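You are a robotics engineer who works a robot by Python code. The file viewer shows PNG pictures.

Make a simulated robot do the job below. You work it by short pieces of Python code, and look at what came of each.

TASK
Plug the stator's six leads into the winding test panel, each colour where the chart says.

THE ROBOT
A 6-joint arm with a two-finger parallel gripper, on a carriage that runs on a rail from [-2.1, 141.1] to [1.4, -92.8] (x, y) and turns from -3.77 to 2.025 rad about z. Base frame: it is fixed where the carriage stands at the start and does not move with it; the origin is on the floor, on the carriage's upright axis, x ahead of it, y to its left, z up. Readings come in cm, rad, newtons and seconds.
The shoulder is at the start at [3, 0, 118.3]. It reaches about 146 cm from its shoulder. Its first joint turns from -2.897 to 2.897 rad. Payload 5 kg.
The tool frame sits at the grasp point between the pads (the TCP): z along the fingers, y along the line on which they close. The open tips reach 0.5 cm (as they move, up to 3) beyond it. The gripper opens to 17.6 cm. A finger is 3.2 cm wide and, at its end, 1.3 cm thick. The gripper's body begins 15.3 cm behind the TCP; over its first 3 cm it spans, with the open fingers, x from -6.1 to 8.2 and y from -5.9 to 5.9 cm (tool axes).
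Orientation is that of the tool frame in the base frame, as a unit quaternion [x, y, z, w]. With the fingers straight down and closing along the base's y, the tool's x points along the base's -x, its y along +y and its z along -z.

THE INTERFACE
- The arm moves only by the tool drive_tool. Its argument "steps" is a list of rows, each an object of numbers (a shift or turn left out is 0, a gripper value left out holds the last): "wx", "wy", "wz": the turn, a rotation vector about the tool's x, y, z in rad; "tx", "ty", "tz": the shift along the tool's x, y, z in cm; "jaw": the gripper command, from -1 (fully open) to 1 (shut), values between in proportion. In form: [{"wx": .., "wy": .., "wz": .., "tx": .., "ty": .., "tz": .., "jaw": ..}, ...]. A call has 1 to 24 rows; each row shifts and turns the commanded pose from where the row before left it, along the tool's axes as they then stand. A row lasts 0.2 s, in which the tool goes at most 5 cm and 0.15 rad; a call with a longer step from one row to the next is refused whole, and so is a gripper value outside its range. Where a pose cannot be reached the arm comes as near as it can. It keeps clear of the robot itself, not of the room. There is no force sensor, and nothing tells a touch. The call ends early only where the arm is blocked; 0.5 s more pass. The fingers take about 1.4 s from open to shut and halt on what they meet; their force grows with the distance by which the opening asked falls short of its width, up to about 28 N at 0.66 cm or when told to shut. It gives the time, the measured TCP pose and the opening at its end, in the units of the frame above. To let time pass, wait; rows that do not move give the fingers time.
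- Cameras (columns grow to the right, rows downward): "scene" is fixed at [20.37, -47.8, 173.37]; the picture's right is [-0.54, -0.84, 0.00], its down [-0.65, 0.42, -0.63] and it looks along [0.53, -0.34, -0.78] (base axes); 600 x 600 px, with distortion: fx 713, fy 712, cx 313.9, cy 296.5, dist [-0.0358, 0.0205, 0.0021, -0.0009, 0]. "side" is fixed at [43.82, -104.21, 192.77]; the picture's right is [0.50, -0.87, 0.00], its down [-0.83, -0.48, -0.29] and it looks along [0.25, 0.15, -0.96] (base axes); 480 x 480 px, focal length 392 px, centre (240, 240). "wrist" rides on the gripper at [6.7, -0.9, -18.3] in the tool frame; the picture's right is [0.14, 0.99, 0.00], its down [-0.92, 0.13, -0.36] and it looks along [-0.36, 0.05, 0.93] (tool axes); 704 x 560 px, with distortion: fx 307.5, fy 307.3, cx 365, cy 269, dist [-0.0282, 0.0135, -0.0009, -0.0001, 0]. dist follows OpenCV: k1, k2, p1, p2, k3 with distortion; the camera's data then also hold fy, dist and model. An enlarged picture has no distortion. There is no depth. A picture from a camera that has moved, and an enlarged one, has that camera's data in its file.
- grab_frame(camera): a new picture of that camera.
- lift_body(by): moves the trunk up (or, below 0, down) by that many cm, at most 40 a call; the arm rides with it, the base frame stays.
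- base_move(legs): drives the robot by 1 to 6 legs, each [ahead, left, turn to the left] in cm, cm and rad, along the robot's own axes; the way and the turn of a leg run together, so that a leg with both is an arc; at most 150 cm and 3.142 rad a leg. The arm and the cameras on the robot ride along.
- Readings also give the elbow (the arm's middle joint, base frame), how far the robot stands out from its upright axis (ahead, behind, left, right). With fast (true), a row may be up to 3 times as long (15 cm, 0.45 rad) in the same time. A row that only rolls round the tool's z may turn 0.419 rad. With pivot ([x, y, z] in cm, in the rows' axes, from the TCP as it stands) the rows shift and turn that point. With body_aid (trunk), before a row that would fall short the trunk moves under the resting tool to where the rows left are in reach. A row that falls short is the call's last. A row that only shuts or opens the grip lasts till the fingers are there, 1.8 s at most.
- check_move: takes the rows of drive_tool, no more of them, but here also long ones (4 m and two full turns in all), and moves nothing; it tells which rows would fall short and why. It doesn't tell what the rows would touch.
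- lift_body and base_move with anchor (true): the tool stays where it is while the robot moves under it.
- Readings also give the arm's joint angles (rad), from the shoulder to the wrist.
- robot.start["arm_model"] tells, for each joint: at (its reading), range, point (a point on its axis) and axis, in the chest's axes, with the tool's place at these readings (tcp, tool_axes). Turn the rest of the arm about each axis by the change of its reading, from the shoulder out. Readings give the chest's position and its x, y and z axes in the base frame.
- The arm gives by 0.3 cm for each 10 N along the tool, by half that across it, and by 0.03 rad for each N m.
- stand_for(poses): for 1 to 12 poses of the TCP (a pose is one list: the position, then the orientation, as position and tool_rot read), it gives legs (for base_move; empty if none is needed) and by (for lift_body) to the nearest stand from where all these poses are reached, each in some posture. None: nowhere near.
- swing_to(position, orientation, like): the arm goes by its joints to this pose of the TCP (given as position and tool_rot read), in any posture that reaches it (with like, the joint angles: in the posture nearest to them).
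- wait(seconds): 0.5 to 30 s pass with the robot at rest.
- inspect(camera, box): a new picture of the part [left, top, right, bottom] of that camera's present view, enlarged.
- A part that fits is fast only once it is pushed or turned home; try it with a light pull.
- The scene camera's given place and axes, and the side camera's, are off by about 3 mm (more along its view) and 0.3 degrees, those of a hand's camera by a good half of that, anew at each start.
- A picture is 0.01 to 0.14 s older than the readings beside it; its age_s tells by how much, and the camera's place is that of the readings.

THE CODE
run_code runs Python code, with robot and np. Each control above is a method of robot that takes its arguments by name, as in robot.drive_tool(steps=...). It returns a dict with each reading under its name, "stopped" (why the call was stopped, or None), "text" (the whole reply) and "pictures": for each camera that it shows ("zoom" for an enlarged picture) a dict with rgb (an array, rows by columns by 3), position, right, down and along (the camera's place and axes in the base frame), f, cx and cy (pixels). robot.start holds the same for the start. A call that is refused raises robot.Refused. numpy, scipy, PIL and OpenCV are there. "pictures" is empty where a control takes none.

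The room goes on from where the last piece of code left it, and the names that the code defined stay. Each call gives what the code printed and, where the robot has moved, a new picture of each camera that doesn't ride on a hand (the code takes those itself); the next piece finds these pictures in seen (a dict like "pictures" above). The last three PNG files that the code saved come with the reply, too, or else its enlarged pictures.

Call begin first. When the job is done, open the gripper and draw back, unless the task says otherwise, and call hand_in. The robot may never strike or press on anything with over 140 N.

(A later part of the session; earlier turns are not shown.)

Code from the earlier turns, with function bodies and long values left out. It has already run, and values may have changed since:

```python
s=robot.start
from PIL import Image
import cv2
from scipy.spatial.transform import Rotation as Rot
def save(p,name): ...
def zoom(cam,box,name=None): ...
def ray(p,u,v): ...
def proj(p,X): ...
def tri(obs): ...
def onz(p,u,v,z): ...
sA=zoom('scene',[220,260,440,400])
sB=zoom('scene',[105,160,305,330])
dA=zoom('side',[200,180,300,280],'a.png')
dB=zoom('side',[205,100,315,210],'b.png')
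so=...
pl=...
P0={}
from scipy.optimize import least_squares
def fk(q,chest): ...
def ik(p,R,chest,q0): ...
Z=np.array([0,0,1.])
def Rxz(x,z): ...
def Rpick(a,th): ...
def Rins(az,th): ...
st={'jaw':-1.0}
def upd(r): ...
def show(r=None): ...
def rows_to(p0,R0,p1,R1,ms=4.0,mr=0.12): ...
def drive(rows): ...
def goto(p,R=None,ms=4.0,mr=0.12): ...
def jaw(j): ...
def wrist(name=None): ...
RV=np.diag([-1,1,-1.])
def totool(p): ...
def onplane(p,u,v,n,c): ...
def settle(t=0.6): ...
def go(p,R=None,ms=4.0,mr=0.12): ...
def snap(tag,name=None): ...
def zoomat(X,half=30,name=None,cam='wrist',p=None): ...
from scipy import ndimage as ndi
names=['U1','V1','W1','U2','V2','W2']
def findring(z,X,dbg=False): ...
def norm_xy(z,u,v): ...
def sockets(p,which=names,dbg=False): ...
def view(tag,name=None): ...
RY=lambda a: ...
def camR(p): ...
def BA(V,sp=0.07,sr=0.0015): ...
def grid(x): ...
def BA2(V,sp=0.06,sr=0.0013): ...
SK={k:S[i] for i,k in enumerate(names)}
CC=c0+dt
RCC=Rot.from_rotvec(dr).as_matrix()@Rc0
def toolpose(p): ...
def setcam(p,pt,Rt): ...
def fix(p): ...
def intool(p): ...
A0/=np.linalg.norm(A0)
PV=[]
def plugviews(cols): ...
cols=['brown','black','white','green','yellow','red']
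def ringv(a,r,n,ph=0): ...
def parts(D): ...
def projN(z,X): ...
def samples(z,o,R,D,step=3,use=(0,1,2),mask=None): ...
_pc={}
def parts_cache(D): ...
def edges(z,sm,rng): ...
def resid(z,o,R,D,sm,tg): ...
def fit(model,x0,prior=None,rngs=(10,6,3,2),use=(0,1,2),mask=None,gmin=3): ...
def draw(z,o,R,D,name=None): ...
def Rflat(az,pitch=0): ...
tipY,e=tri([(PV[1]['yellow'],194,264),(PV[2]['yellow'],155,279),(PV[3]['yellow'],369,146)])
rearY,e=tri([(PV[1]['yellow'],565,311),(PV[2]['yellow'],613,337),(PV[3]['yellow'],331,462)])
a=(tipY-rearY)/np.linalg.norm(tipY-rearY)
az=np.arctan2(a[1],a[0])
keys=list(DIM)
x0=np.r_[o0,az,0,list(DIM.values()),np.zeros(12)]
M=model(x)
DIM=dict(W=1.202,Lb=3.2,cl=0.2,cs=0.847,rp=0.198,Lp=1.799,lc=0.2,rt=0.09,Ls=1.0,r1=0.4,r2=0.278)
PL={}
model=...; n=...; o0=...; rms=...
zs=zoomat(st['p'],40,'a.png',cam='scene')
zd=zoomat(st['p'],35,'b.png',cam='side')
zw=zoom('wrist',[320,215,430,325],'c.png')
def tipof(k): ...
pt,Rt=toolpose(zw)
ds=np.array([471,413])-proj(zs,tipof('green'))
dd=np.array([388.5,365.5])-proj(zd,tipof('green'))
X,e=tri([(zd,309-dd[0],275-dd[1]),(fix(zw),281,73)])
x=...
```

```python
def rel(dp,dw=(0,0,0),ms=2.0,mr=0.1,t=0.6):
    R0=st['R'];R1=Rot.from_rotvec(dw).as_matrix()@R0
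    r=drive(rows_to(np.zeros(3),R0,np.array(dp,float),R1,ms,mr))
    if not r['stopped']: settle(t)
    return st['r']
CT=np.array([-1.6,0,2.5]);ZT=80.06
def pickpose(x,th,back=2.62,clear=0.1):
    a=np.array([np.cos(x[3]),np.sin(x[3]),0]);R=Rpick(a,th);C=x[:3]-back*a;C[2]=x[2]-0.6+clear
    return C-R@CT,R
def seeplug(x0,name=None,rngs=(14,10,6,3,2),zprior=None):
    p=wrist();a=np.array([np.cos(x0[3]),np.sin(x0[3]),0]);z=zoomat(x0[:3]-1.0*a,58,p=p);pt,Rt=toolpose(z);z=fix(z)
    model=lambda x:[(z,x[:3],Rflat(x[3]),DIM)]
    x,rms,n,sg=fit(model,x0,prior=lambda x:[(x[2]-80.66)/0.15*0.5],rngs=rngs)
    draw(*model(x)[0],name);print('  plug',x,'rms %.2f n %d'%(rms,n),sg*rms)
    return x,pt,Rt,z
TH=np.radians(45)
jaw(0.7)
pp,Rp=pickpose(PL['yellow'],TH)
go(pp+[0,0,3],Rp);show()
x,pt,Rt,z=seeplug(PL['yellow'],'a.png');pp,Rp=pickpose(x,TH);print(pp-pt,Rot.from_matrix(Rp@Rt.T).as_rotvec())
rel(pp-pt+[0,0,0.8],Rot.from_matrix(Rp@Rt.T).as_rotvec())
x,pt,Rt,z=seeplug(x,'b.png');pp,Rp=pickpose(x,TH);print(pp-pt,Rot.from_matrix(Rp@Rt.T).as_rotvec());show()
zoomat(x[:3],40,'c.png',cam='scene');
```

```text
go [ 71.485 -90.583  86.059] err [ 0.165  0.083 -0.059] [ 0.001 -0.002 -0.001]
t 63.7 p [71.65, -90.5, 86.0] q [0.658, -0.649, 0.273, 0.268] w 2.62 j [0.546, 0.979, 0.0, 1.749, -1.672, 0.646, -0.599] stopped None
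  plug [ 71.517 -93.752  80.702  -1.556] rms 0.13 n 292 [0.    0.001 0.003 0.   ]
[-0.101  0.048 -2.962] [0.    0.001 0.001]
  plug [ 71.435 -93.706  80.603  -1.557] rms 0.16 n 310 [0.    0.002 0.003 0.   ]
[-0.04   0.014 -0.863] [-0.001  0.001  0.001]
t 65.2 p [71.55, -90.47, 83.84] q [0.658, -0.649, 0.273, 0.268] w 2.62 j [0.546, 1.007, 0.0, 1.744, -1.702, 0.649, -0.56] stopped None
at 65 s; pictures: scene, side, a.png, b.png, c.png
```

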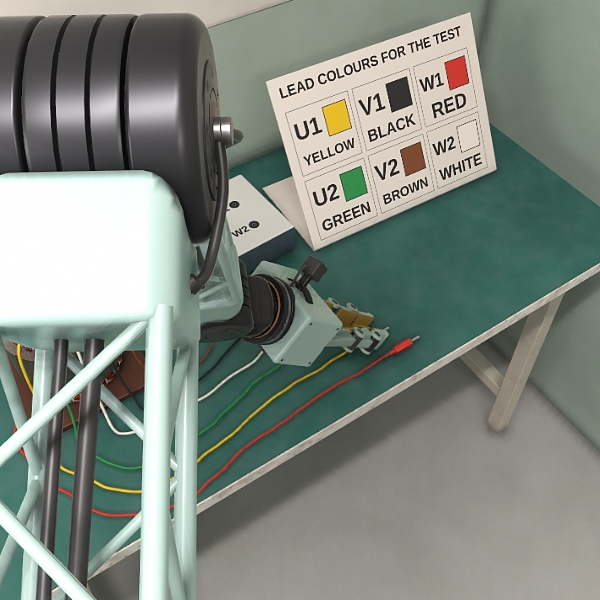

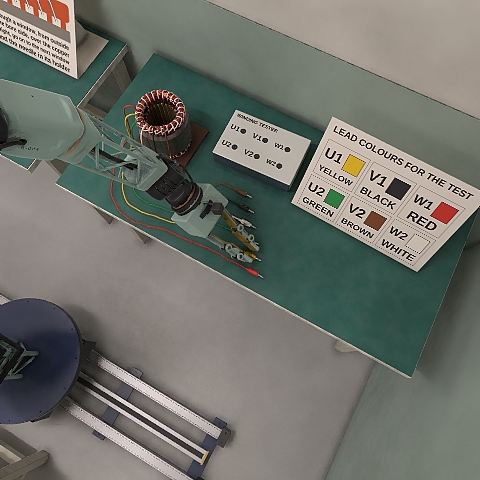

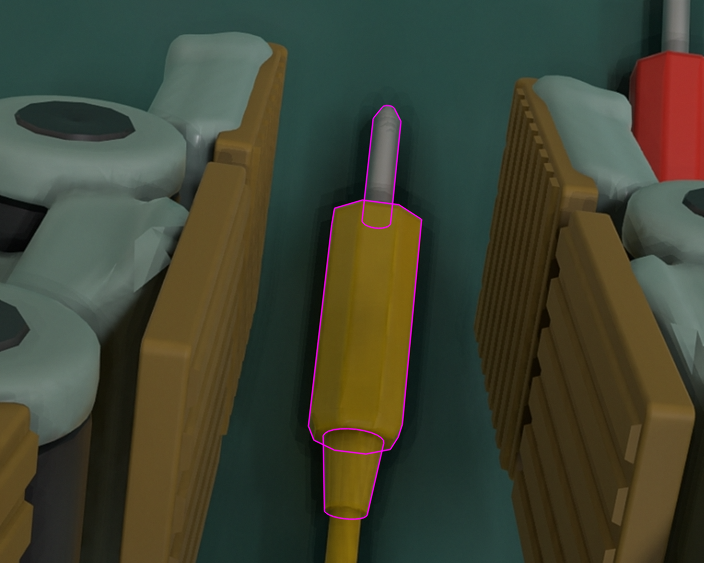

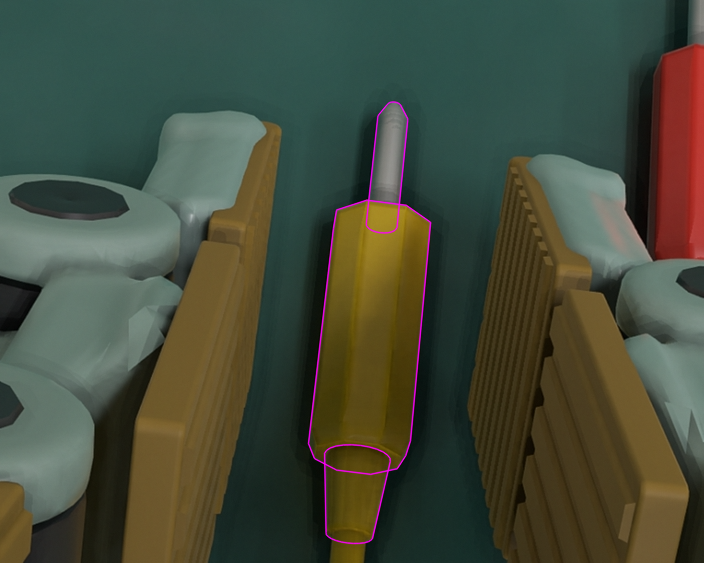

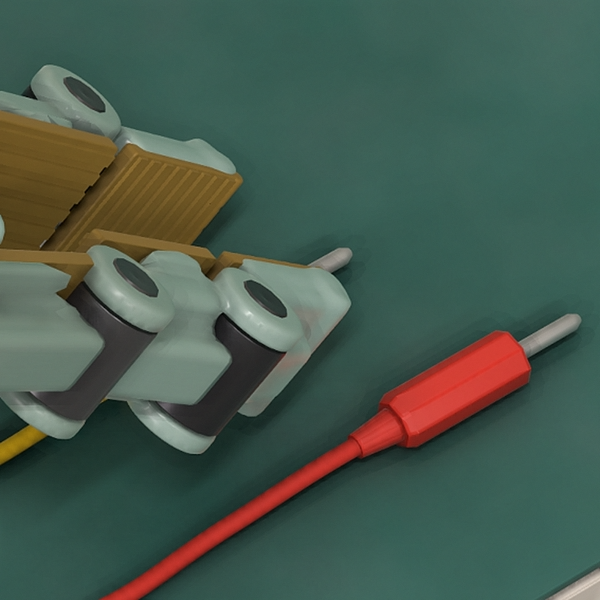

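```python
rel(pp-pt)
x,pt,Rt,z=seeplug(x,'a.png');pp,Rp=pickpose(x,TH);print('left',pp-pt);show()
o_pre=Rt.T@(x[:3]-pt);R_pre=Rt.T@Rflat(x[3]);print(o_pre,R_pre)
drive([dict(jaw=0.76),dict(jaw=0.8),dict(jaw=0.84),dict(jaw=0.88),dict(jaw=0.92),dict(jaw=1.0)]);settle(1.0);show()
BOX=[305,195,421,287]
def inhand(o0,R0,name=None,rngs=(10,6,3,2),amin=-2.0,box=None,z=None,rotw=(0.02,0.2,0.02),depthw=0.3):
    z=z or intool(zoom('wrist',box or BOX))
    model=lambda x:[(z,o0+x[:3],R0@Rot.from_rotvec(x[3:]).as_matrix(),DIM)]
    x,rms,n,sg=fit(model,np.zeros(6),prior=lambda x:np.r_[x[:3]/depthw,x[3:]/np.array(rotw)]*0.5,rngs=rngs,mask=lambda k,X,q:X[0]>amin)
    _,o,R,_=model(x)[0];draw(z,o,R,DIM,name)
    print('  inhand o',o,'tip',o+1.8*R[:,0],'d',x,'rms %.2f n %d'%(rms,n),'sg',sg*0.3)
    return o,R,z
o1,R1,z1=inhand(o_pre,R_pre,'b.png');save(z1,'c.png')
```

```text
plug [ 71.495 -93.808  80.556  -1.558] rms 0.16 n 316 [0.    0.002 0.003 0.   ]
left [-0.048  0.002 -0.17 ]
t 66.2 p [71.52, -90.52, 83.1] q [0.657, -0.65, 0.273, 0.269] w 2.62 j [0.546, 1.018, 0.0, 1.74, -1.71, 0.653, -0.548] stopped None
[0.484 0.041 4.118] [[ 0.707 -0.002  0.707]
 [-0.003 -1.    -0.001]
 [ 0.707 -0.001 -0.707]]
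t 70.2 p [71.58, -90.37, 83.05] q [0.659, -0.647, 0.275, 0.268] w 1.15 j [0.546, 1.018, 0.0, 1.745, -1.726, 0.651, -0.538] stopped None
  inhand o [ 0.53  -0.008  4.282] tip [ 1.816 -0.013  5.541] d [ 0.045 -0.05   0.165  0.015 -0.011  0.   ] rms 0.41 n 180 sg [0.009 0.002 0.039 0.005 0.002 0.   ]
at 70 s; pictures: scene, side, a.png, b.png, c.png
```

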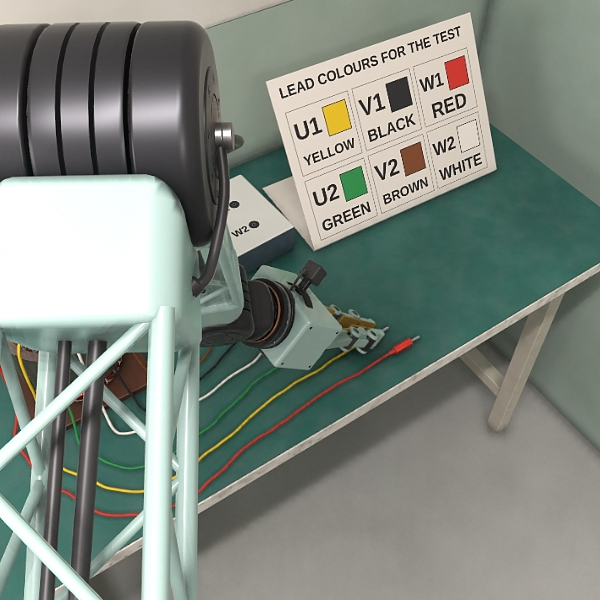

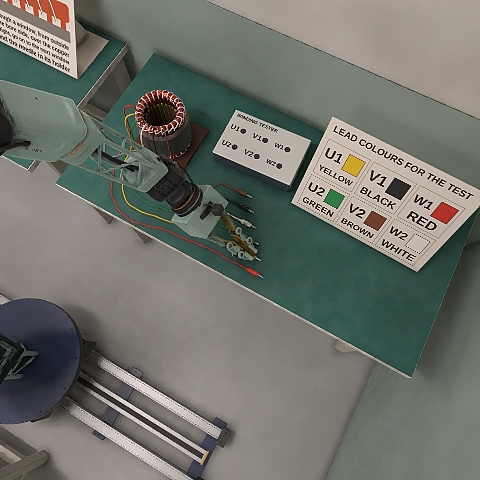

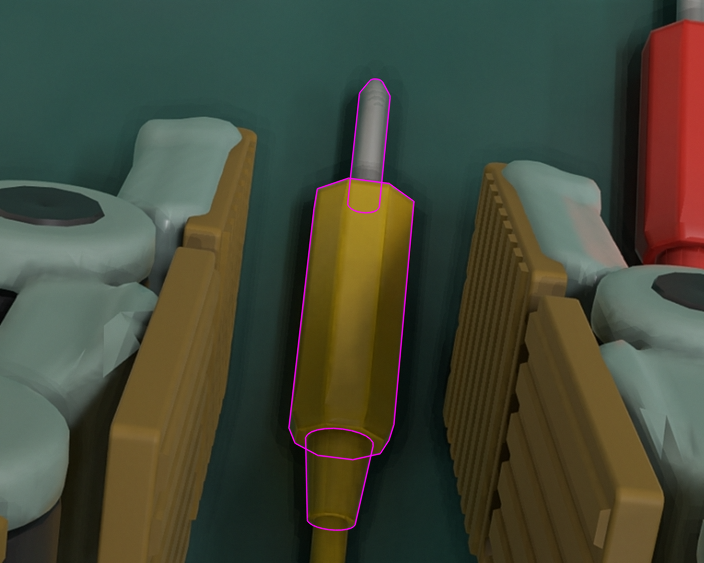

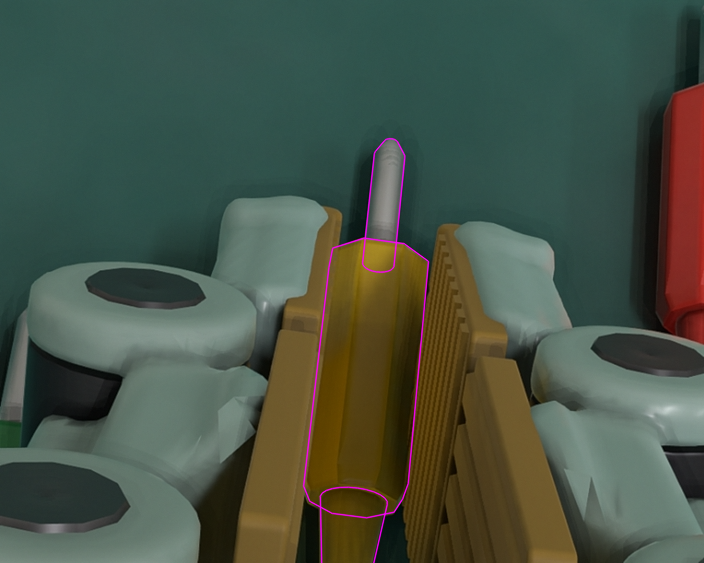

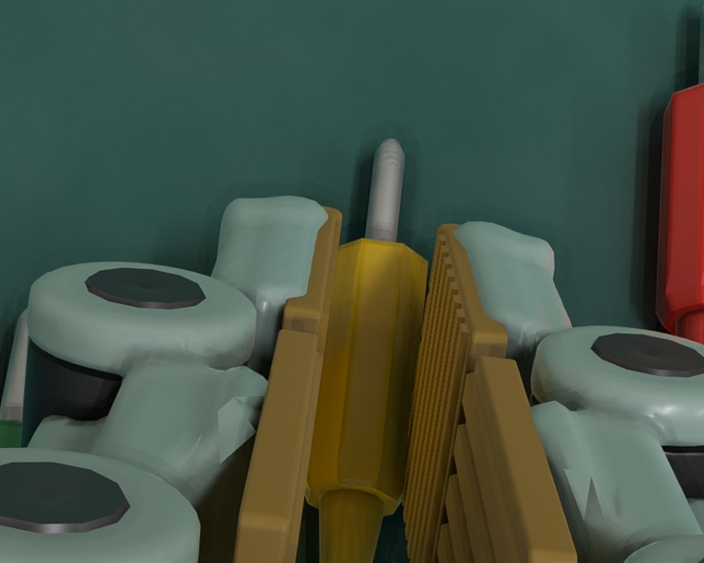

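```python
BOX=[305,208,421,300]
def hmask(k,X,q): return not(k==0 and X[1]>0.3 and X[0]<-0.05)
def inhand(o0,R0,name=None,rngs=(10,6,3,2),mask=hmask,box=None,z=None,rotw=(0.01,0.2,0.02),depthw=0.3,use=(0,1,2)):
    z=z or intool(zoom('wrist',box or BOX))
    model=lambda x:[(z,o0+x[:3],R0@Rot.from_rotvec(x[3:]).as_matrix(),DIM)]
    x,rms,n,sg=fit(model,np.zeros(6),prior=lambda x:np.r_[x[:3]/depthw,x[3:]/np.array(rotw)]*0.5,rngs=rngs,mask=mask,use=use,gmin=2)
    _,o,R,_=model(x)[0];draw(z,o,R,DIM,name);a=R[:,0];v=o-CT
    print('  inhand o',o,'tip',o+1.8*a,'ang %.1f back %.2f h %.2f'%(np.degrees(np.arctan2(a[2],a[0])),v@a,v[0]*a[2]-v[2]*a[0]),'dr',x[3:],'rms %.2f n %d'%(rms,n),'sg',sg[[2,4]]*0.3)
    return o,R,z
o1,R1,z1=inhand(o1,R1,'a.png')
jaw(0.76);settle();show()
o2,R2,z2=inhand(o1,R1,mask=None)
for i in range(2):
    rel([0,0,-0.15]);show();o2,R2,z2=inhand(o2,R2,'b.png',mask=None,rngs=(14,10,6,3,2))
```

```text
inhand o [ 0.57  -0.024  4.115] tip [ 1.849 -0.021  5.381] ang 44.7 back 2.68 h 0.38 dr [-0.013  0.006 -0.004] rms 0.33 n 236 sg [0.011 0.001]
t 71.6 p [71.42, -90.56, 83.11] q [0.658, -0.648, 0.272, 0.269] w 2.08 j [0.546, 1.018, 0.0, 1.742, -1.71, 0.649, -0.555] stopped None
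  inhand o [ 0.534 -0.121  4.125] tip [ 1.809 -0.123  5.396] ang 44.9 back 2.66 h 0.36 dr [0.013 0.004 0.003] rms 0.14 n 317 sg [0.009 0.001]
t 72.6 p [71.44, -90.55, 83.1] q [0.658, -0.648, 0.272, 0.27] w 2.08 j [0.546, 1.019, 0.0, 1.74, -1.709, 0.651, -0.555] stopped None
  inhand o [ 0.532 -0.107  4.133] tip [ 1.806 -0.11   5.405] ang 45.0 back 2.66 h 0.35 dr [0.002 0.001 0.001] rms 0.14 n 317 sg [0.009 0.001]
t 73.6 p [71.42, -90.54, 83.09] q [0.658, -0.647, 0.274, 0.27] w 2.08 j [0.545, 1.019, 0.0, 1.742, -1.717, 0.654, -0.546] stopped None
  inhand o [ 0.53  -0.114  4.139] tip [ 1.798 -0.116  5.417] ang 45.2 back 2.66 h 0.36 dr [-0.     0.004 -0.001] rms 0.14 n 317 sg [0.009 0.001]
at 74 s; pictures: scene, side, a.png, b.png
```

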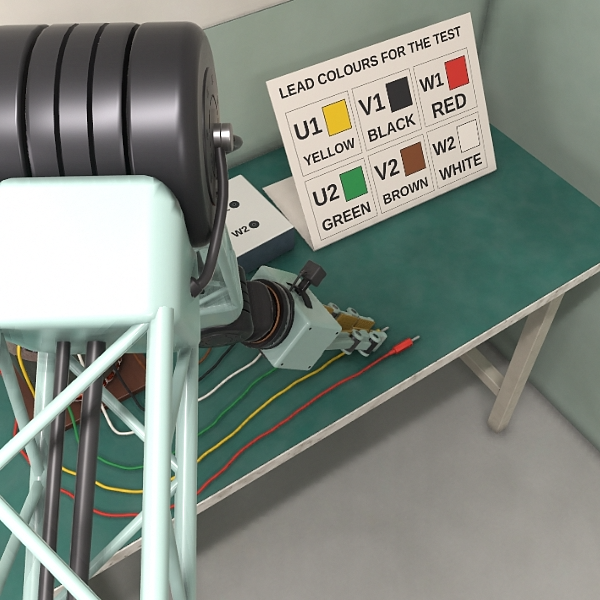

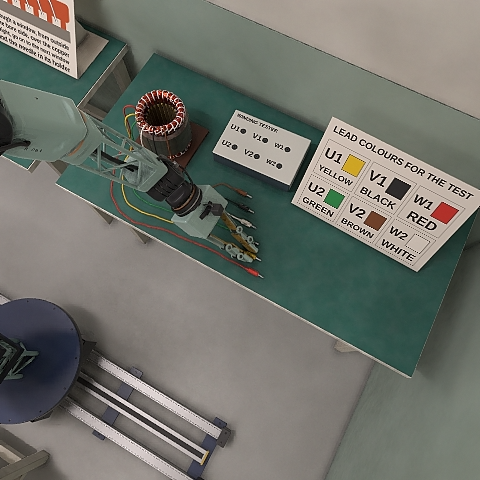

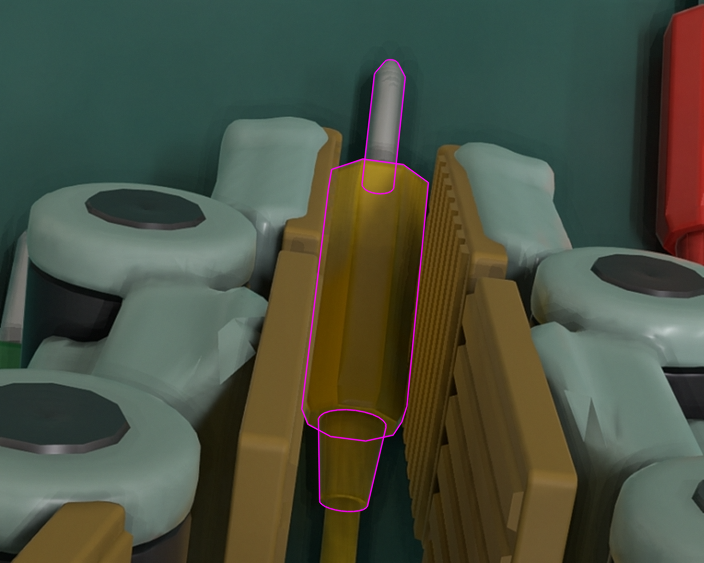

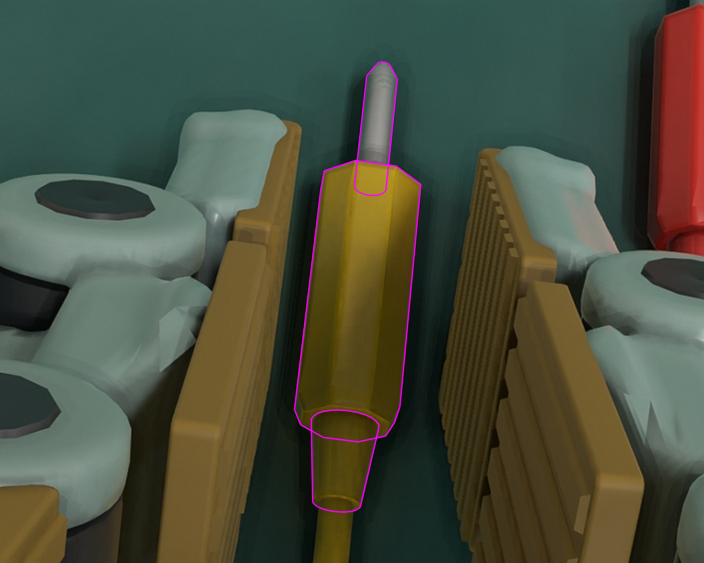

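```python
rel([0,0,0.46]);o2,R2,z2=inhand(o2,R2,mask=None,rngs=(14,10,6,3,2))
rel(st['R']@np.array([0,o2[1],0])+[0,0.06,0]);o2,R2,z2=inhand(o2,R2,mask=None,rngs=(14,10,6,3,2));show()
def close(): 
    drive([dict(jaw=0.82),dict(jaw=0.86),dict(jaw=0.9),dict(jaw=1.0)]);settle(0.8)
close();show();o1,R1,z1=inhand(o2,R2,rngs=(14,10,6,3,2))
rel([0,0,2],ms=1);o1,R1,z1=inhand(o1,R1,'a.png',rngs=(14,10,6,3,2))
rel([0,2,8],ms=2);o1,R1,z1=inhand(o1,R1,'b.png',rngs=(14,10,6,3,2));show()
zoomat(st['p'],70,'c.png',cam='scene');
```

```text
inhand o [ 0.493 -0.169  4.108] tip [ 1.771 -0.17   5.376] ang 44.8 back 2.62 h 0.33 dr [ 0.002 -0.008 -0.   ] rms 0.14 n 317 sg [0.009 0.001]
  inhand o [-0.311 -0.115  6.976] tip [ 1.196 -0.146  7.96 ] ang 33.1 back 3.53 h -3.04 dr [-0.026 -0.203  0.018] rms 0.37 n 262 sg [0.017 0.003]
t 75.8 p [71.55, -90.6, 83.11] q [0.658, -0.648, 0.272, 0.268] w 2.08 j [0.546, 1.018, 0.0, 1.737, -1.703, 0.649, -0.56] stopped None
t 77.8 p [71.59, -90.42, 83.09] q [0.658, -0.648, 0.273, 0.269] w 1.22 j [0.546, 1.019, 0.0, 1.738, -1.71, 0.649, -0.555] stopped None
  inhand o [-0.096 -0.043  6.682] tip [1.354 0.027 7.745] ang 36.3 back 3.68 h -2.48 dr [ 0.004  0.055 -0.056] rms 0.47 n 190 sg [0.018 0.003]
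  inhand o [-0.096 -0.029  6.598] tip [1.31  0.059 7.719] ang 38.6 back 3.72 h -2.26 dr [-0.026  0.04  -0.009] rms 0.46 n 180 sg [0.02  0.003]
  inhand o [-0.018 -0.052  6.358] tip [1.415 0.026 7.444] ang 37.2 back 3.59 h -2.12 dr [ 0.001 -0.025  0.005] rms 0.47 n 174 sg [0.019 0.003]
t 81.3 p [71.56, -88.39, 93.28] q [0.658, -0.648, 0.272, 0.269] w 1.22 j [0.524, 0.876, 0.0, 1.789, -1.569, 0.653, -0.707] stopped None
at 81 s; pictures: scene, side, a.png, b.png, c.png
```

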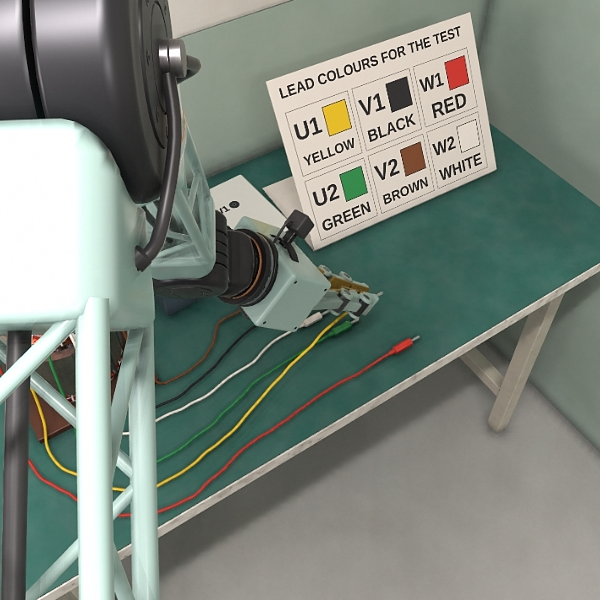

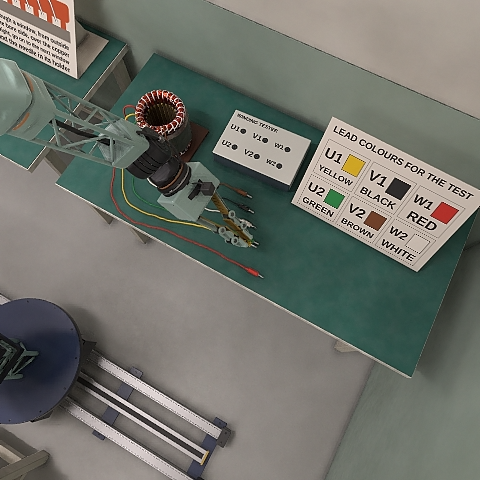

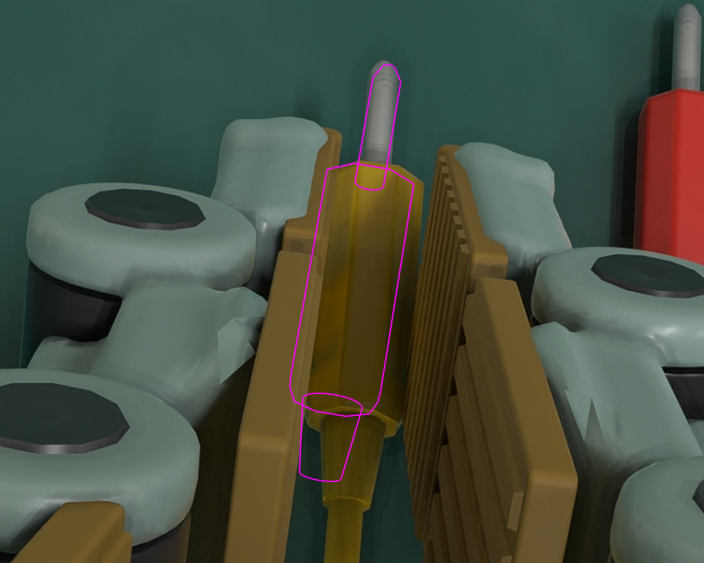

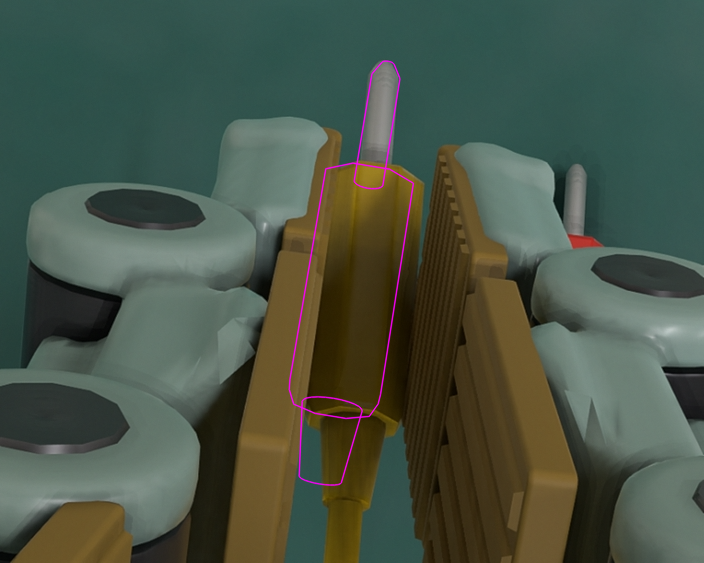

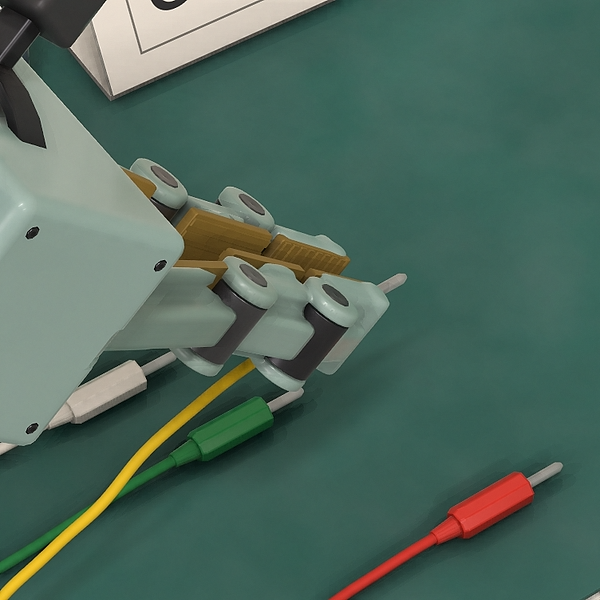

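```python
def coarse(z,o,R,mask,span=30,use=(0,1,2)):
    if 'fl' not in z: z['fl']=ndi.gaussian_filter(z['rgb'].astype(float),(0.8,0.8,0))
    L=np.log(z['fl']+15);gx=ndi.gaussian_filter(L,(1.2,1.2,0),order=(0,1,0));gy=ndi.gaussian_filter(L,(1.2,1.2,0),order=(1,0,0))
    sm=samples(z,o,R,DIM,mask=mask,use=use);best=(-1,0,0);H,W=L.shape[:2]
    for du in range(-span,span+1):
        u=np.clip(np.round(sm[:,6]+du).astype(int),0,W-1)
        for dv in range(-span,span+1):
            v=np.clip(np.round(sm[:,7]+dv).astype(int),0,H-1)
            g=np.minimum(np.linalg.norm(gx[v,u]*sm[:,4:5]+gy[v,u]*sm[:,5:6],axis=1),0.15)
            sc_=g[sm[:,0]==1].sum()*2+g[sm[:,0]!=1].sum()
            if sc_>best[0]:best=(sc_,du,dv)
    d=(o-z['position'])@z['along'];return (best[1]*z['right']+best[2]*z['down'])*d/z['f']
def nominal(th,back=2.66,h=0.36):
    a=np.array([np.sin(np.pi/2-th),0,np.cos(np.pi/2-th)]);n=np.array([a[2],0,-a[0]])
    return CT+back*a+h*n,np.c_[a,[0,-1,0],n]
_ih=inhand
def inhand(o0,R0,name=None,mask=hmask,box=None,z=None,use=(0,1,2),span=30,rngs=(5,4,3,2),**kw):
    z=z or intool(zoom('wrist',box or BOX));o0=o0+coarse(z,o0,R0,mask,span,use)
    return _ih(o0,R0,name,rngs=rngs,mask=mask,z=z,use=use,**kw)
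o1,R1,z1=inhand(*nominal(TH),'a.png')
o1,R1,z1=inhand(*nominal(TH),'b.png',mask=lambda k,X,q:not(k==0 and abs(X[1])>0.45 and -3.1<X[0]<-0.6) and hmask(k,X,q))
```

```text
inhand o [ 0.514 -0.066  4.256] tip [ 1.8   -0.099  5.515] ang 44.4 back 2.74 h 0.22 dr [ 0.011 -0.01   0.019] rms 0.29 n 234 sg [0.011 0.001]
  inhand o [ 0.515 -0.066  4.257] tip [ 1.8   -0.099  5.516] ang 44.4 back 2.74 h 0.22 dr [ 0.013 -0.01   0.019] rms 0.19 n 168 sg [0.012 0.001]
at 81 s; pictures: a.png, b.png
```

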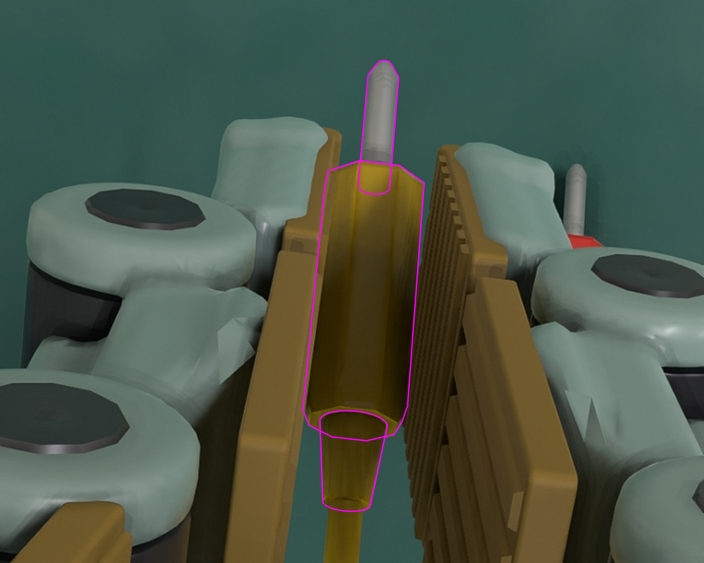

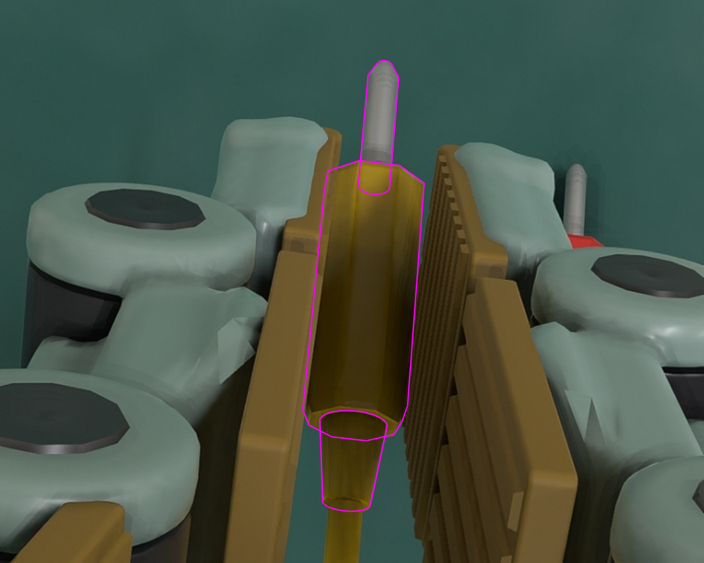

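```python
def adj(p,x):
    q=dict(p);q['position']=p['position']+x[:3];R=Rot.from_rotvec(x[3:]).as_matrix()@camR(p);q['right'],q['down'],q['along']=R.T;return q
PLt={k:np.r_[PL[k][:2],80.66,-1.556] for k in cols}
CAL={}
for cam,zA,zB,i in(('scene',sA,sB,0),('side',dA,dB,1)):
    def f(x):
        r=[x[:3]/0.4,x[3:]/0.006]
        for k in names:r.append((proj(adj(zB,x),SK[k])-so[k][i])/0.7)
        for k in cols:r.append((proj(adj(zA,x),tipof(k))-pl[k][i])/1.5)
        return np.concatenate(r)
    x=least_squares(f,np.zeros(6)).x
    sk={k:findring(adj(zB,x),SK[k]) for k in names};print(sk)
    zA['fl']=ndi.gaussian_filter(zA['rgb'].astype(float),(0.8,0.8,0))
    model=lambda x:[(adj(zA,x),PLt[k][:3],Rflat(-1.556),DIM) for k in cols[2:]]
    pr=lambda x:np.concatenate([x[:3]/0.4,x[3:]/0.006]+[(proj(adj(zB,x),SK[k])-(sk[k] or so[k][i]))*3 for k in names])
    x,rms,n,sg=fit(model,x,prior=pr,rngs=(3,2,2));CAL[cam]=x;print(cam,x,rms,n,pr(x)[6:]/3)
def zfix(cam,X,half,name=None):
    p=adj(s['pictures'][cam],CAL[cam]);return adj(zoomat(X,half,name,cam=cam,p=p),CAL[cam])
pt,Rt=toolpose(wrist())
tipw=pt+Rt@(o1+1.8*R1[:,0])
za=zfix('scene',tipw,35);zb=zfix('side',tipw,28)
draw(za,pt+Rt@o1,Rt@R1,DIM,'a.png');draw(zb,pt+Rt@o1,Rt@R1,DIM,'b.png')
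for zq in(za,zb):
    zw_=setcam(z1,pt,Rt)
    model=lambda x:[(zq,pt+Rt@o1+x,Rt@R1,DIM)]
    x,rms,n,sg=fit(model,np.zeros(3),prior=lambda x:x/0.3,rngs=(8,4,2),use=(1,),mask=lambda k,X,q:X[0]>1.0);print(x,Rt.T@x,rms,n)
```

```text
{'U1': (162.96899224806202, 290.08527131782944), 'V1': (277.84900284900283, 233.35042735042734), 'W1': (387.79824561403507, 178.4707602339181), 'U2': (218.73621103117506, 356.12470023980813), 'V2': (335.3671497584541, 296.1256038647343), 'W2': (446.40896358543415, 238.6386554621849)}
scene [ 0.29  -0.338  0.059 -0.     0.005 -0.001] 0.2784953856448167 212 [ 0.004 -0.052  0.064 -0.276 -0.166  0.231  0.003  0.036 -0.029  0.019
  0.098  0.284]
{'U1': None, 'V1': None, 'W1': None, 'U2': None, 'V2': None, 'W2': None}
side [ 0.248 -0.11   0.202  0.001 -0.001  0.   ] 0.42867185433978283 229 [ 0.255 -0.05  -0.235  0.044 -0.204  0.276  0.298 -0.221 -0.184 -0.021
 -0.109 -0.157]
[ 0.093 -0.065  0.079] [ 0.103 -0.092 -0.009] 0.11054919226841045 38
[ 0.096 -0.02   0.019] [ 0.029 -0.096  0.002] 0.12215003923165968 22
at 81 s; pictures: a.png, b.png
```

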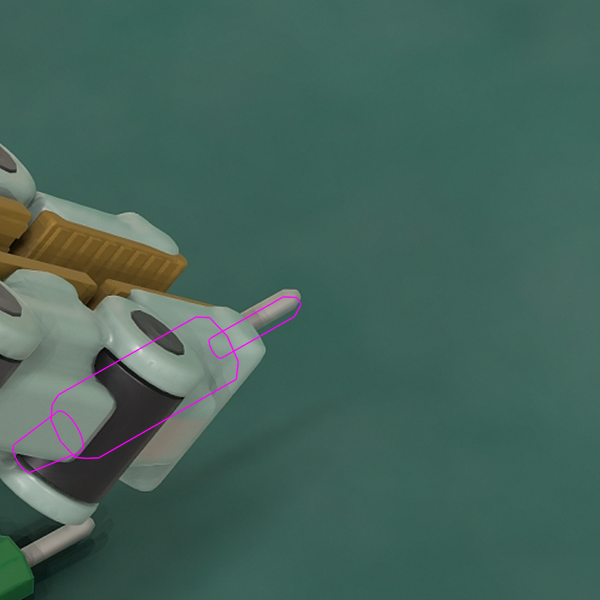

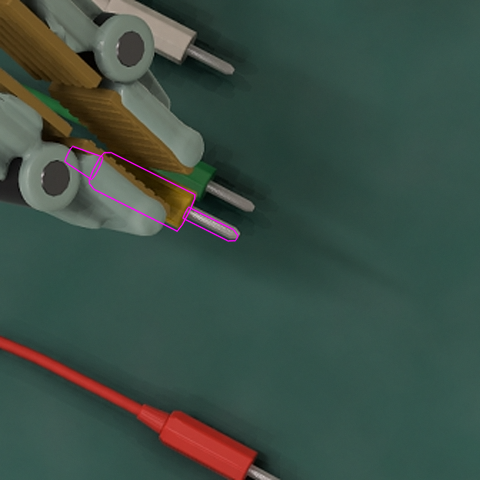

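```python
H={'o':o1,'R':R1}
def path(wps,ms=2.5,mr=0.09):
    p,R=st['p'],st['R'];rows=[]
    for p1,R1_ in wps:
        p1=np.array(p1,float);rows+=rows_to(p,R,p1,R1_,ms,mr);p,R=p1,R1_
    for i in range(0,len(rows),24):
        c=robot.check_move(steps=rows[:24]) if i==0 else None
    r=drive(rows)
    if not r['stopped']: settle()
    print('  path err',st['p']-p,Rot.from_matrix(st['R']@R.T).as_rotvec());return r
def Rupright(az):
    a=H['R'][:,0];th=np.arctan2(a[2],a[0]);R=Rins(az,th);d=R@a
    w=np.cross(d,-Z);return Rot.from_rotvec(w).as_matrix()@R
def tcp_for(tip,R): return np.array(tip,float)-R@(H['o']+1.8*H['R'][:,0])
AZ=np.radians(12)
path([([75,-84,99],Rpick(A0,0)),([80,-78,101],RY(12)@RV)]);show()
o1,R1,z1=inhand(H['o'],H['R'],'a.png')
Ru=Rupright(AZ)
path([(tcp_for([94,-74,95],Ru),Ru)]);show()
o1,R1,z1=inhand(H['o'],H['R'],'b.png');wrist('c.png');
```

```text
path err [-0.02 -0.04 -0.31] [ 0.004 -0.002 -0.001]
t 88.1 p [79.98, -78.04, 100.69] q [-0.104, 0.995, 0.002, 0.001] w 1.22 j [0.602, 0.853, 0.0, 1.335, 0.005, 0.953, -0.815] stopped None
  inhand o [ 0.544 -0.037  4.197] tip [ 1.836 -0.048  5.451] ang 44.1 back 2.72 h 0.27 dr [-0.017 -0.005 -0.012] rms 0.33 n 235 sg [0.011 0.001]
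  path err [0.023 0.134 0.313] [-0.006 -0.     0.004]
t 90.9 p [91.4, -74.42, 100.46] q [-0.096, 0.917, 0.047, 0.384] w 1.22 j [0.695, 0.848, 0.0, 1.623, 1.407, 0.611, -2.094] stopped None
  inhand o [ 0.734 -0.043  3.361] tip [ 1.993 -0.053  4.648] ang 45.6 back 2.25 h 1.07 dr [ 0.015  0.021 -0.014] rms 0.41 n 213 sg [0.014 0.001]
at 91 s; pictures: scene, side, a.png, b.png, c.png
```

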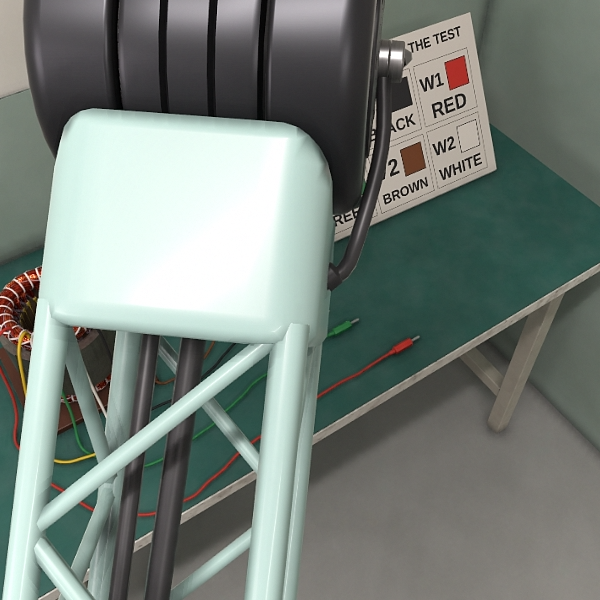

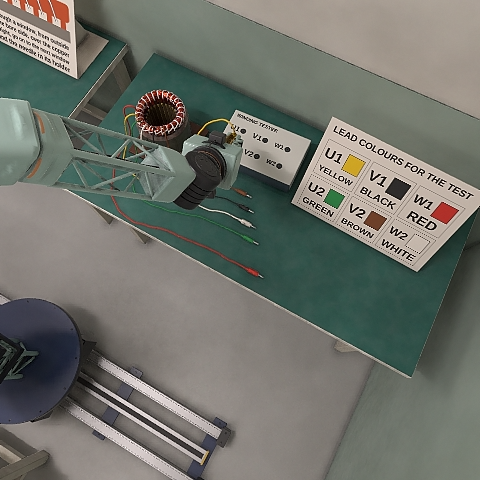

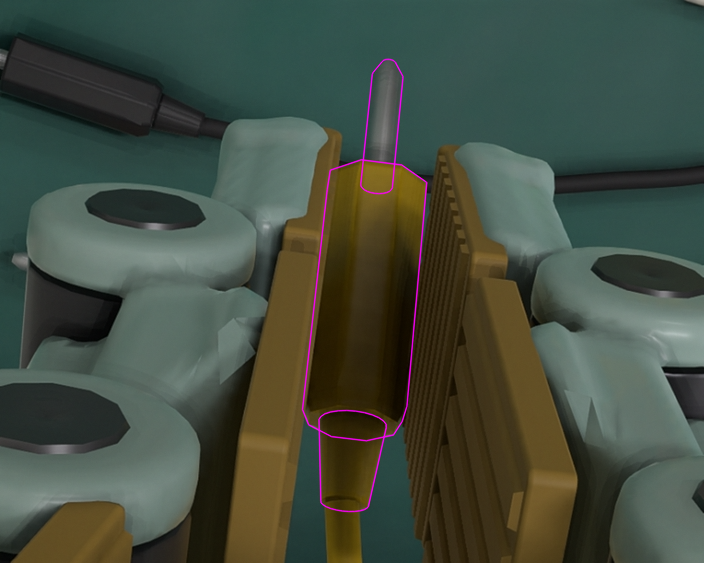

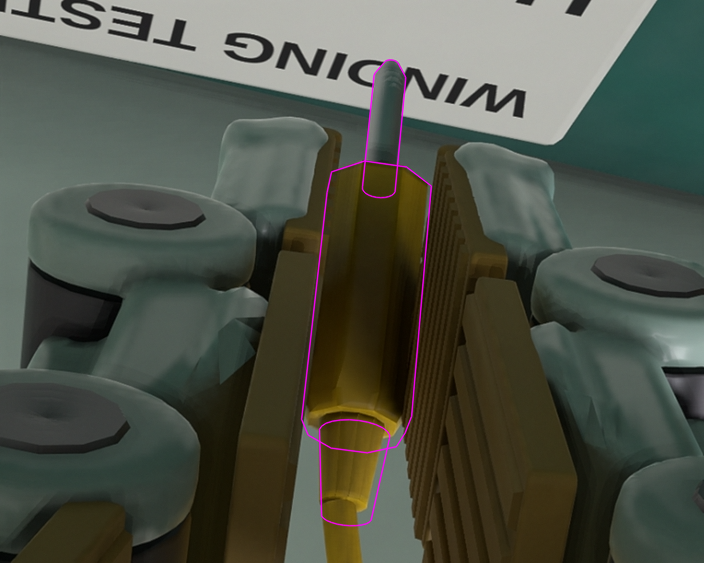

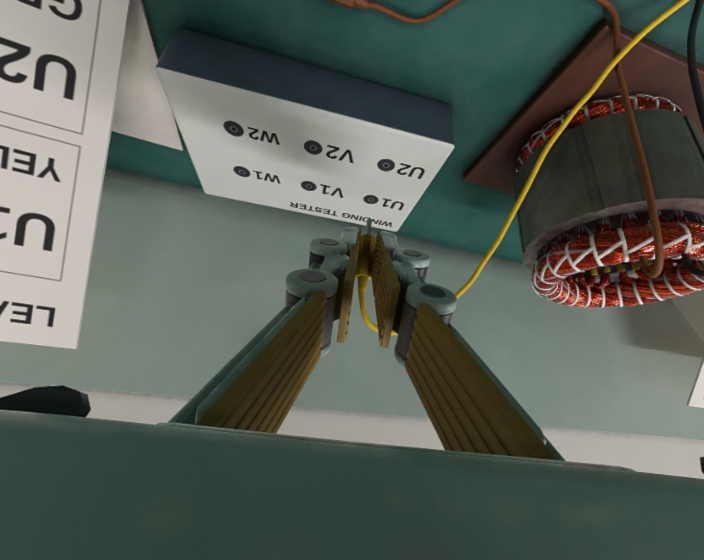

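```python
H['o']=np.array([0.545,-0.04,4.17]);aa=np.radians(44.5);H['R']=np.c_[[np.cos(aa),0,np.sin(aa)],[0,-1,0],[np.sin(aa),0,-np.cos(aa)]]
def track(name=None,amin=0.4,z=None,span=14):
    z=z or intool(zoom('wrist',BOX));o0,R0=H['o'],H['R'];m=lambda k,X,q:(k==1 and X[0]>amin)
    o0=o0+coarse(z,o0,R0,lambda k,X,q:X[0]>-0.05,span,(0,1));d=o0+R0[:,0]-z['position'];d/=np.linalg.norm(d)
    model=lambda x:[(z,o0+x,R0,DIM)]
    x,rms,n,sg=fit(model,np.zeros(3),prior=lambda x:np.r_[x/0.5,x@d*1000],rngs=(3,2,2),use=(1,),mask=m)
    draw(*model(x)[0],name);print('  track shift',o0+x-H['o'],'rms %.2f'%rms,n)
    return o0+x
def locate(which=names):
    p=wrist();pt,Rt=toolpose(p);pf=setcam(p,pt,Rt);sk=sockets(pf,which)
    def f(e):
        R=Rot.from_rotvec(e[3:]).as_matrix()@Rt;C=pt+e[:3]+R@CC;Rc=R@RCC;r=[e[:3]/0.08,e[3:]/0.002]
        for k,xy in sk.items():
            d=Rc.T@(SK[k]-C);r.append((d[:2]/d[2]-xy)*307.5/0.06)
        return np.concatenate(r)
    r=least_squares(f,np.zeros(6),loss='soft_l1');e=r.x
    print('  locate',list(sk),'e',e[:3],e[3:]*100,'res',np.abs(r.fun[6:]).max()*0.06 if sk else None)
    return pt+e[:3],Rot.from_rotvec(e[3:]).as_matrix()@Rt,p
def status(k,name=None,o=None,which=names):
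    pt,Rt,p=locate(which);o=track() if o is None else o;a=Rt@H['R'][:,0];tip=pt+Rt@o+1.8*a
    print('  tip-hole',tip-SK[k],'axis',a)
    if name:
        z=setcam(zoomat(SK[k]+[0,0,1.6],50,p=setcam(p,pt,Rt)),pt,Rt);im=z['rgb'].copy()
        for X,c in((SK[k],(255,0,0)),(tip,(0,255,255))):
            u,v=proj(z,X);cv2.drawMarker(im,(int(round(u)),int(round(v))),c,cv2.MARKER_CROSS,7,1)
        Image.fromarray(im).save(name)
    return tip-SK[k],a
Ru=Rupright(AZ)
path([(tcp_for(SK['U1']+[0,0,6],Ru),Ru),(tcp_for(SK['U1']+[0,0,1.5],Ru),Ru)]);show()
d,a=status('U1','a.png');track('b.png');wrist('c.png');
```

```text
path err [ 0.024 -0.164 -0.234] [ 0.004 -0.    -0.001]
t 93.4 p [101.39, -71.8, 92.47] q [-0.095, 0.917, 0.042, 0.385] w 1.22 j [0.599, 1.007, 0.0, 1.449, 1.45, 0.548, -2.059] stopped None
  locate ['U1', 'V1', 'U2', 'V2'] e [ 0.022 -0.007  0.009] [-0.002  0.045 -0.014] res 0.02032849931590192
  track shift [0.011 0.027 0.003] rms 0.18 74
  tip-hole [ 0.1   -0.064  1.236] axis [ 0.001  0.003 -1.   ]
  track shift [0.011 0.027 0.003] rms 0.18 74
at 93 s; pictures: scene, side, a.png, b.png, c.png
```

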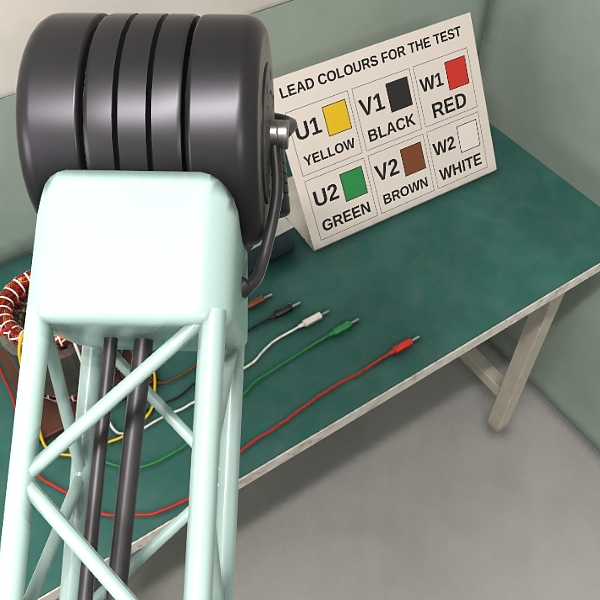

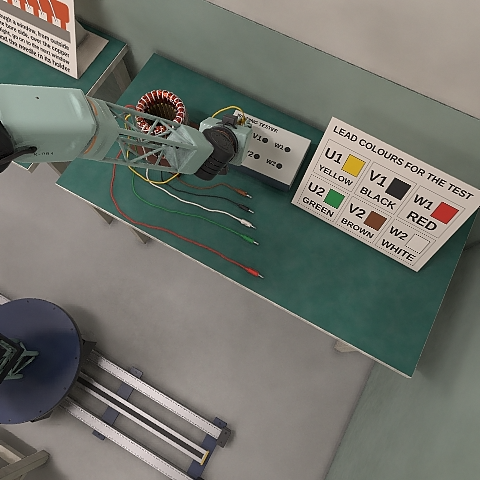

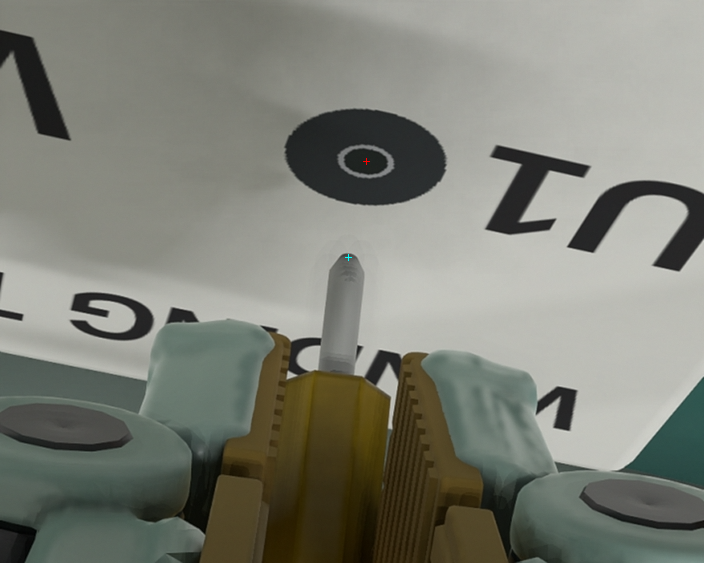

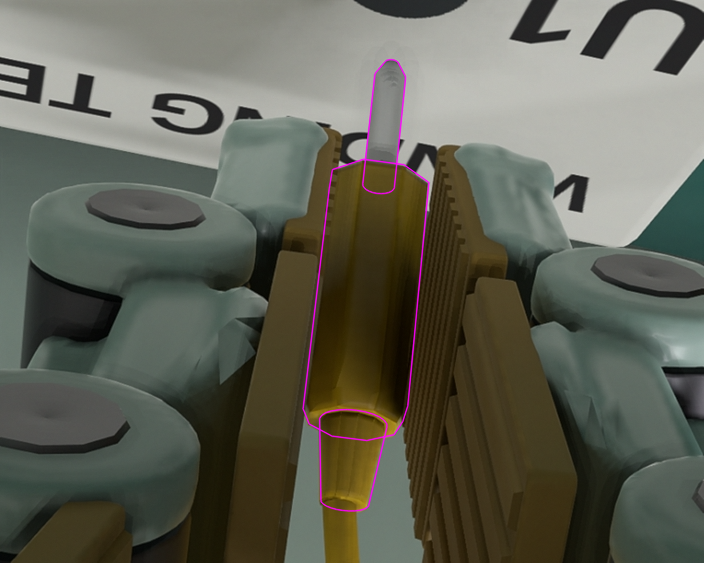

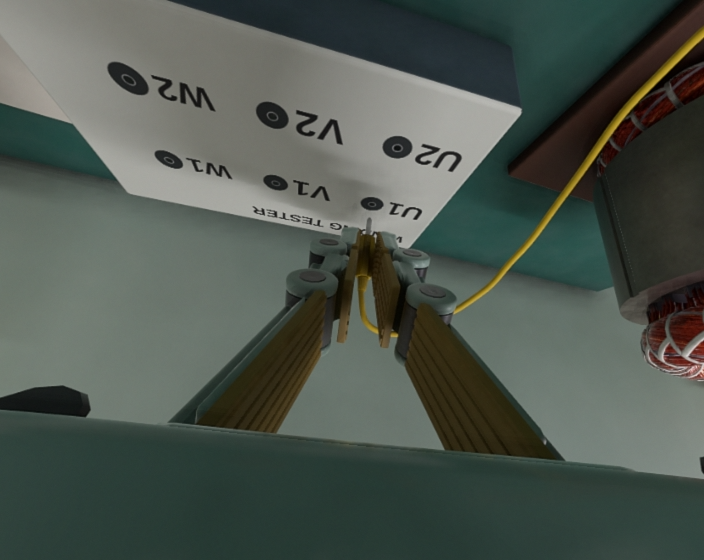

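```python
o=track();H['o']=o
rel(np.array([0,0,0.35])-d,ms=0.5);d,a=status('U1',o=o)
rel(np.array([0,0,0.2])-d,ms=0.5);d,a=status('U1','a.png',o=o)
if np.hypot(d[0],d[1])<0.07:
    rel(np.array([0,0,-0.35])-d,ms=0.2);d,a=status('U1','b.png',o=o);show();track('c.png')
```

```text
track shift [0.011 0.027 0.003] rms 0.18 74
  locate ['V1', 'U2', 'V2'] e [-0.001  0.065  0.039] [-0.086 -0.051 -0.096] res 0.019097813832672228
  tip-hole [-0.059  0.039  0.434] axis [ 0.001  0.004 -1.   ]
  locate ['V1', 'U2', 'V2'] e [-0.018 -0.041  0.004] [-0.013 -0.087 -0.091] res 0.010168284273696648
  tip-hole [ 0.034 -0.017  0.223] axis [ 0.001  0.003 -1.   ]
  locate ['V1', 'U2', 'V2'] e [ 0.044 -0.057 -0.076] [-0.023  0.07  -0.007] res 0.012695277207112748
  tip-hole [ 0.016  0.024 -0.321] axis [ 0.004  0.003 -1.   ]
t 97.3 p [101.27, -71.57, 90.95] q [-0.094, 0.916, 0.042, 0.387] w 1.22 j [0.599, 1.023, 0.0, 1.452, 1.491, 0.546, -2.103] stopped None
  track shift [-0.063  0.002 -0.02 ] rms 0.34 63
at 97 s; pictures: scene, side, a.png, b.png, c.png
```

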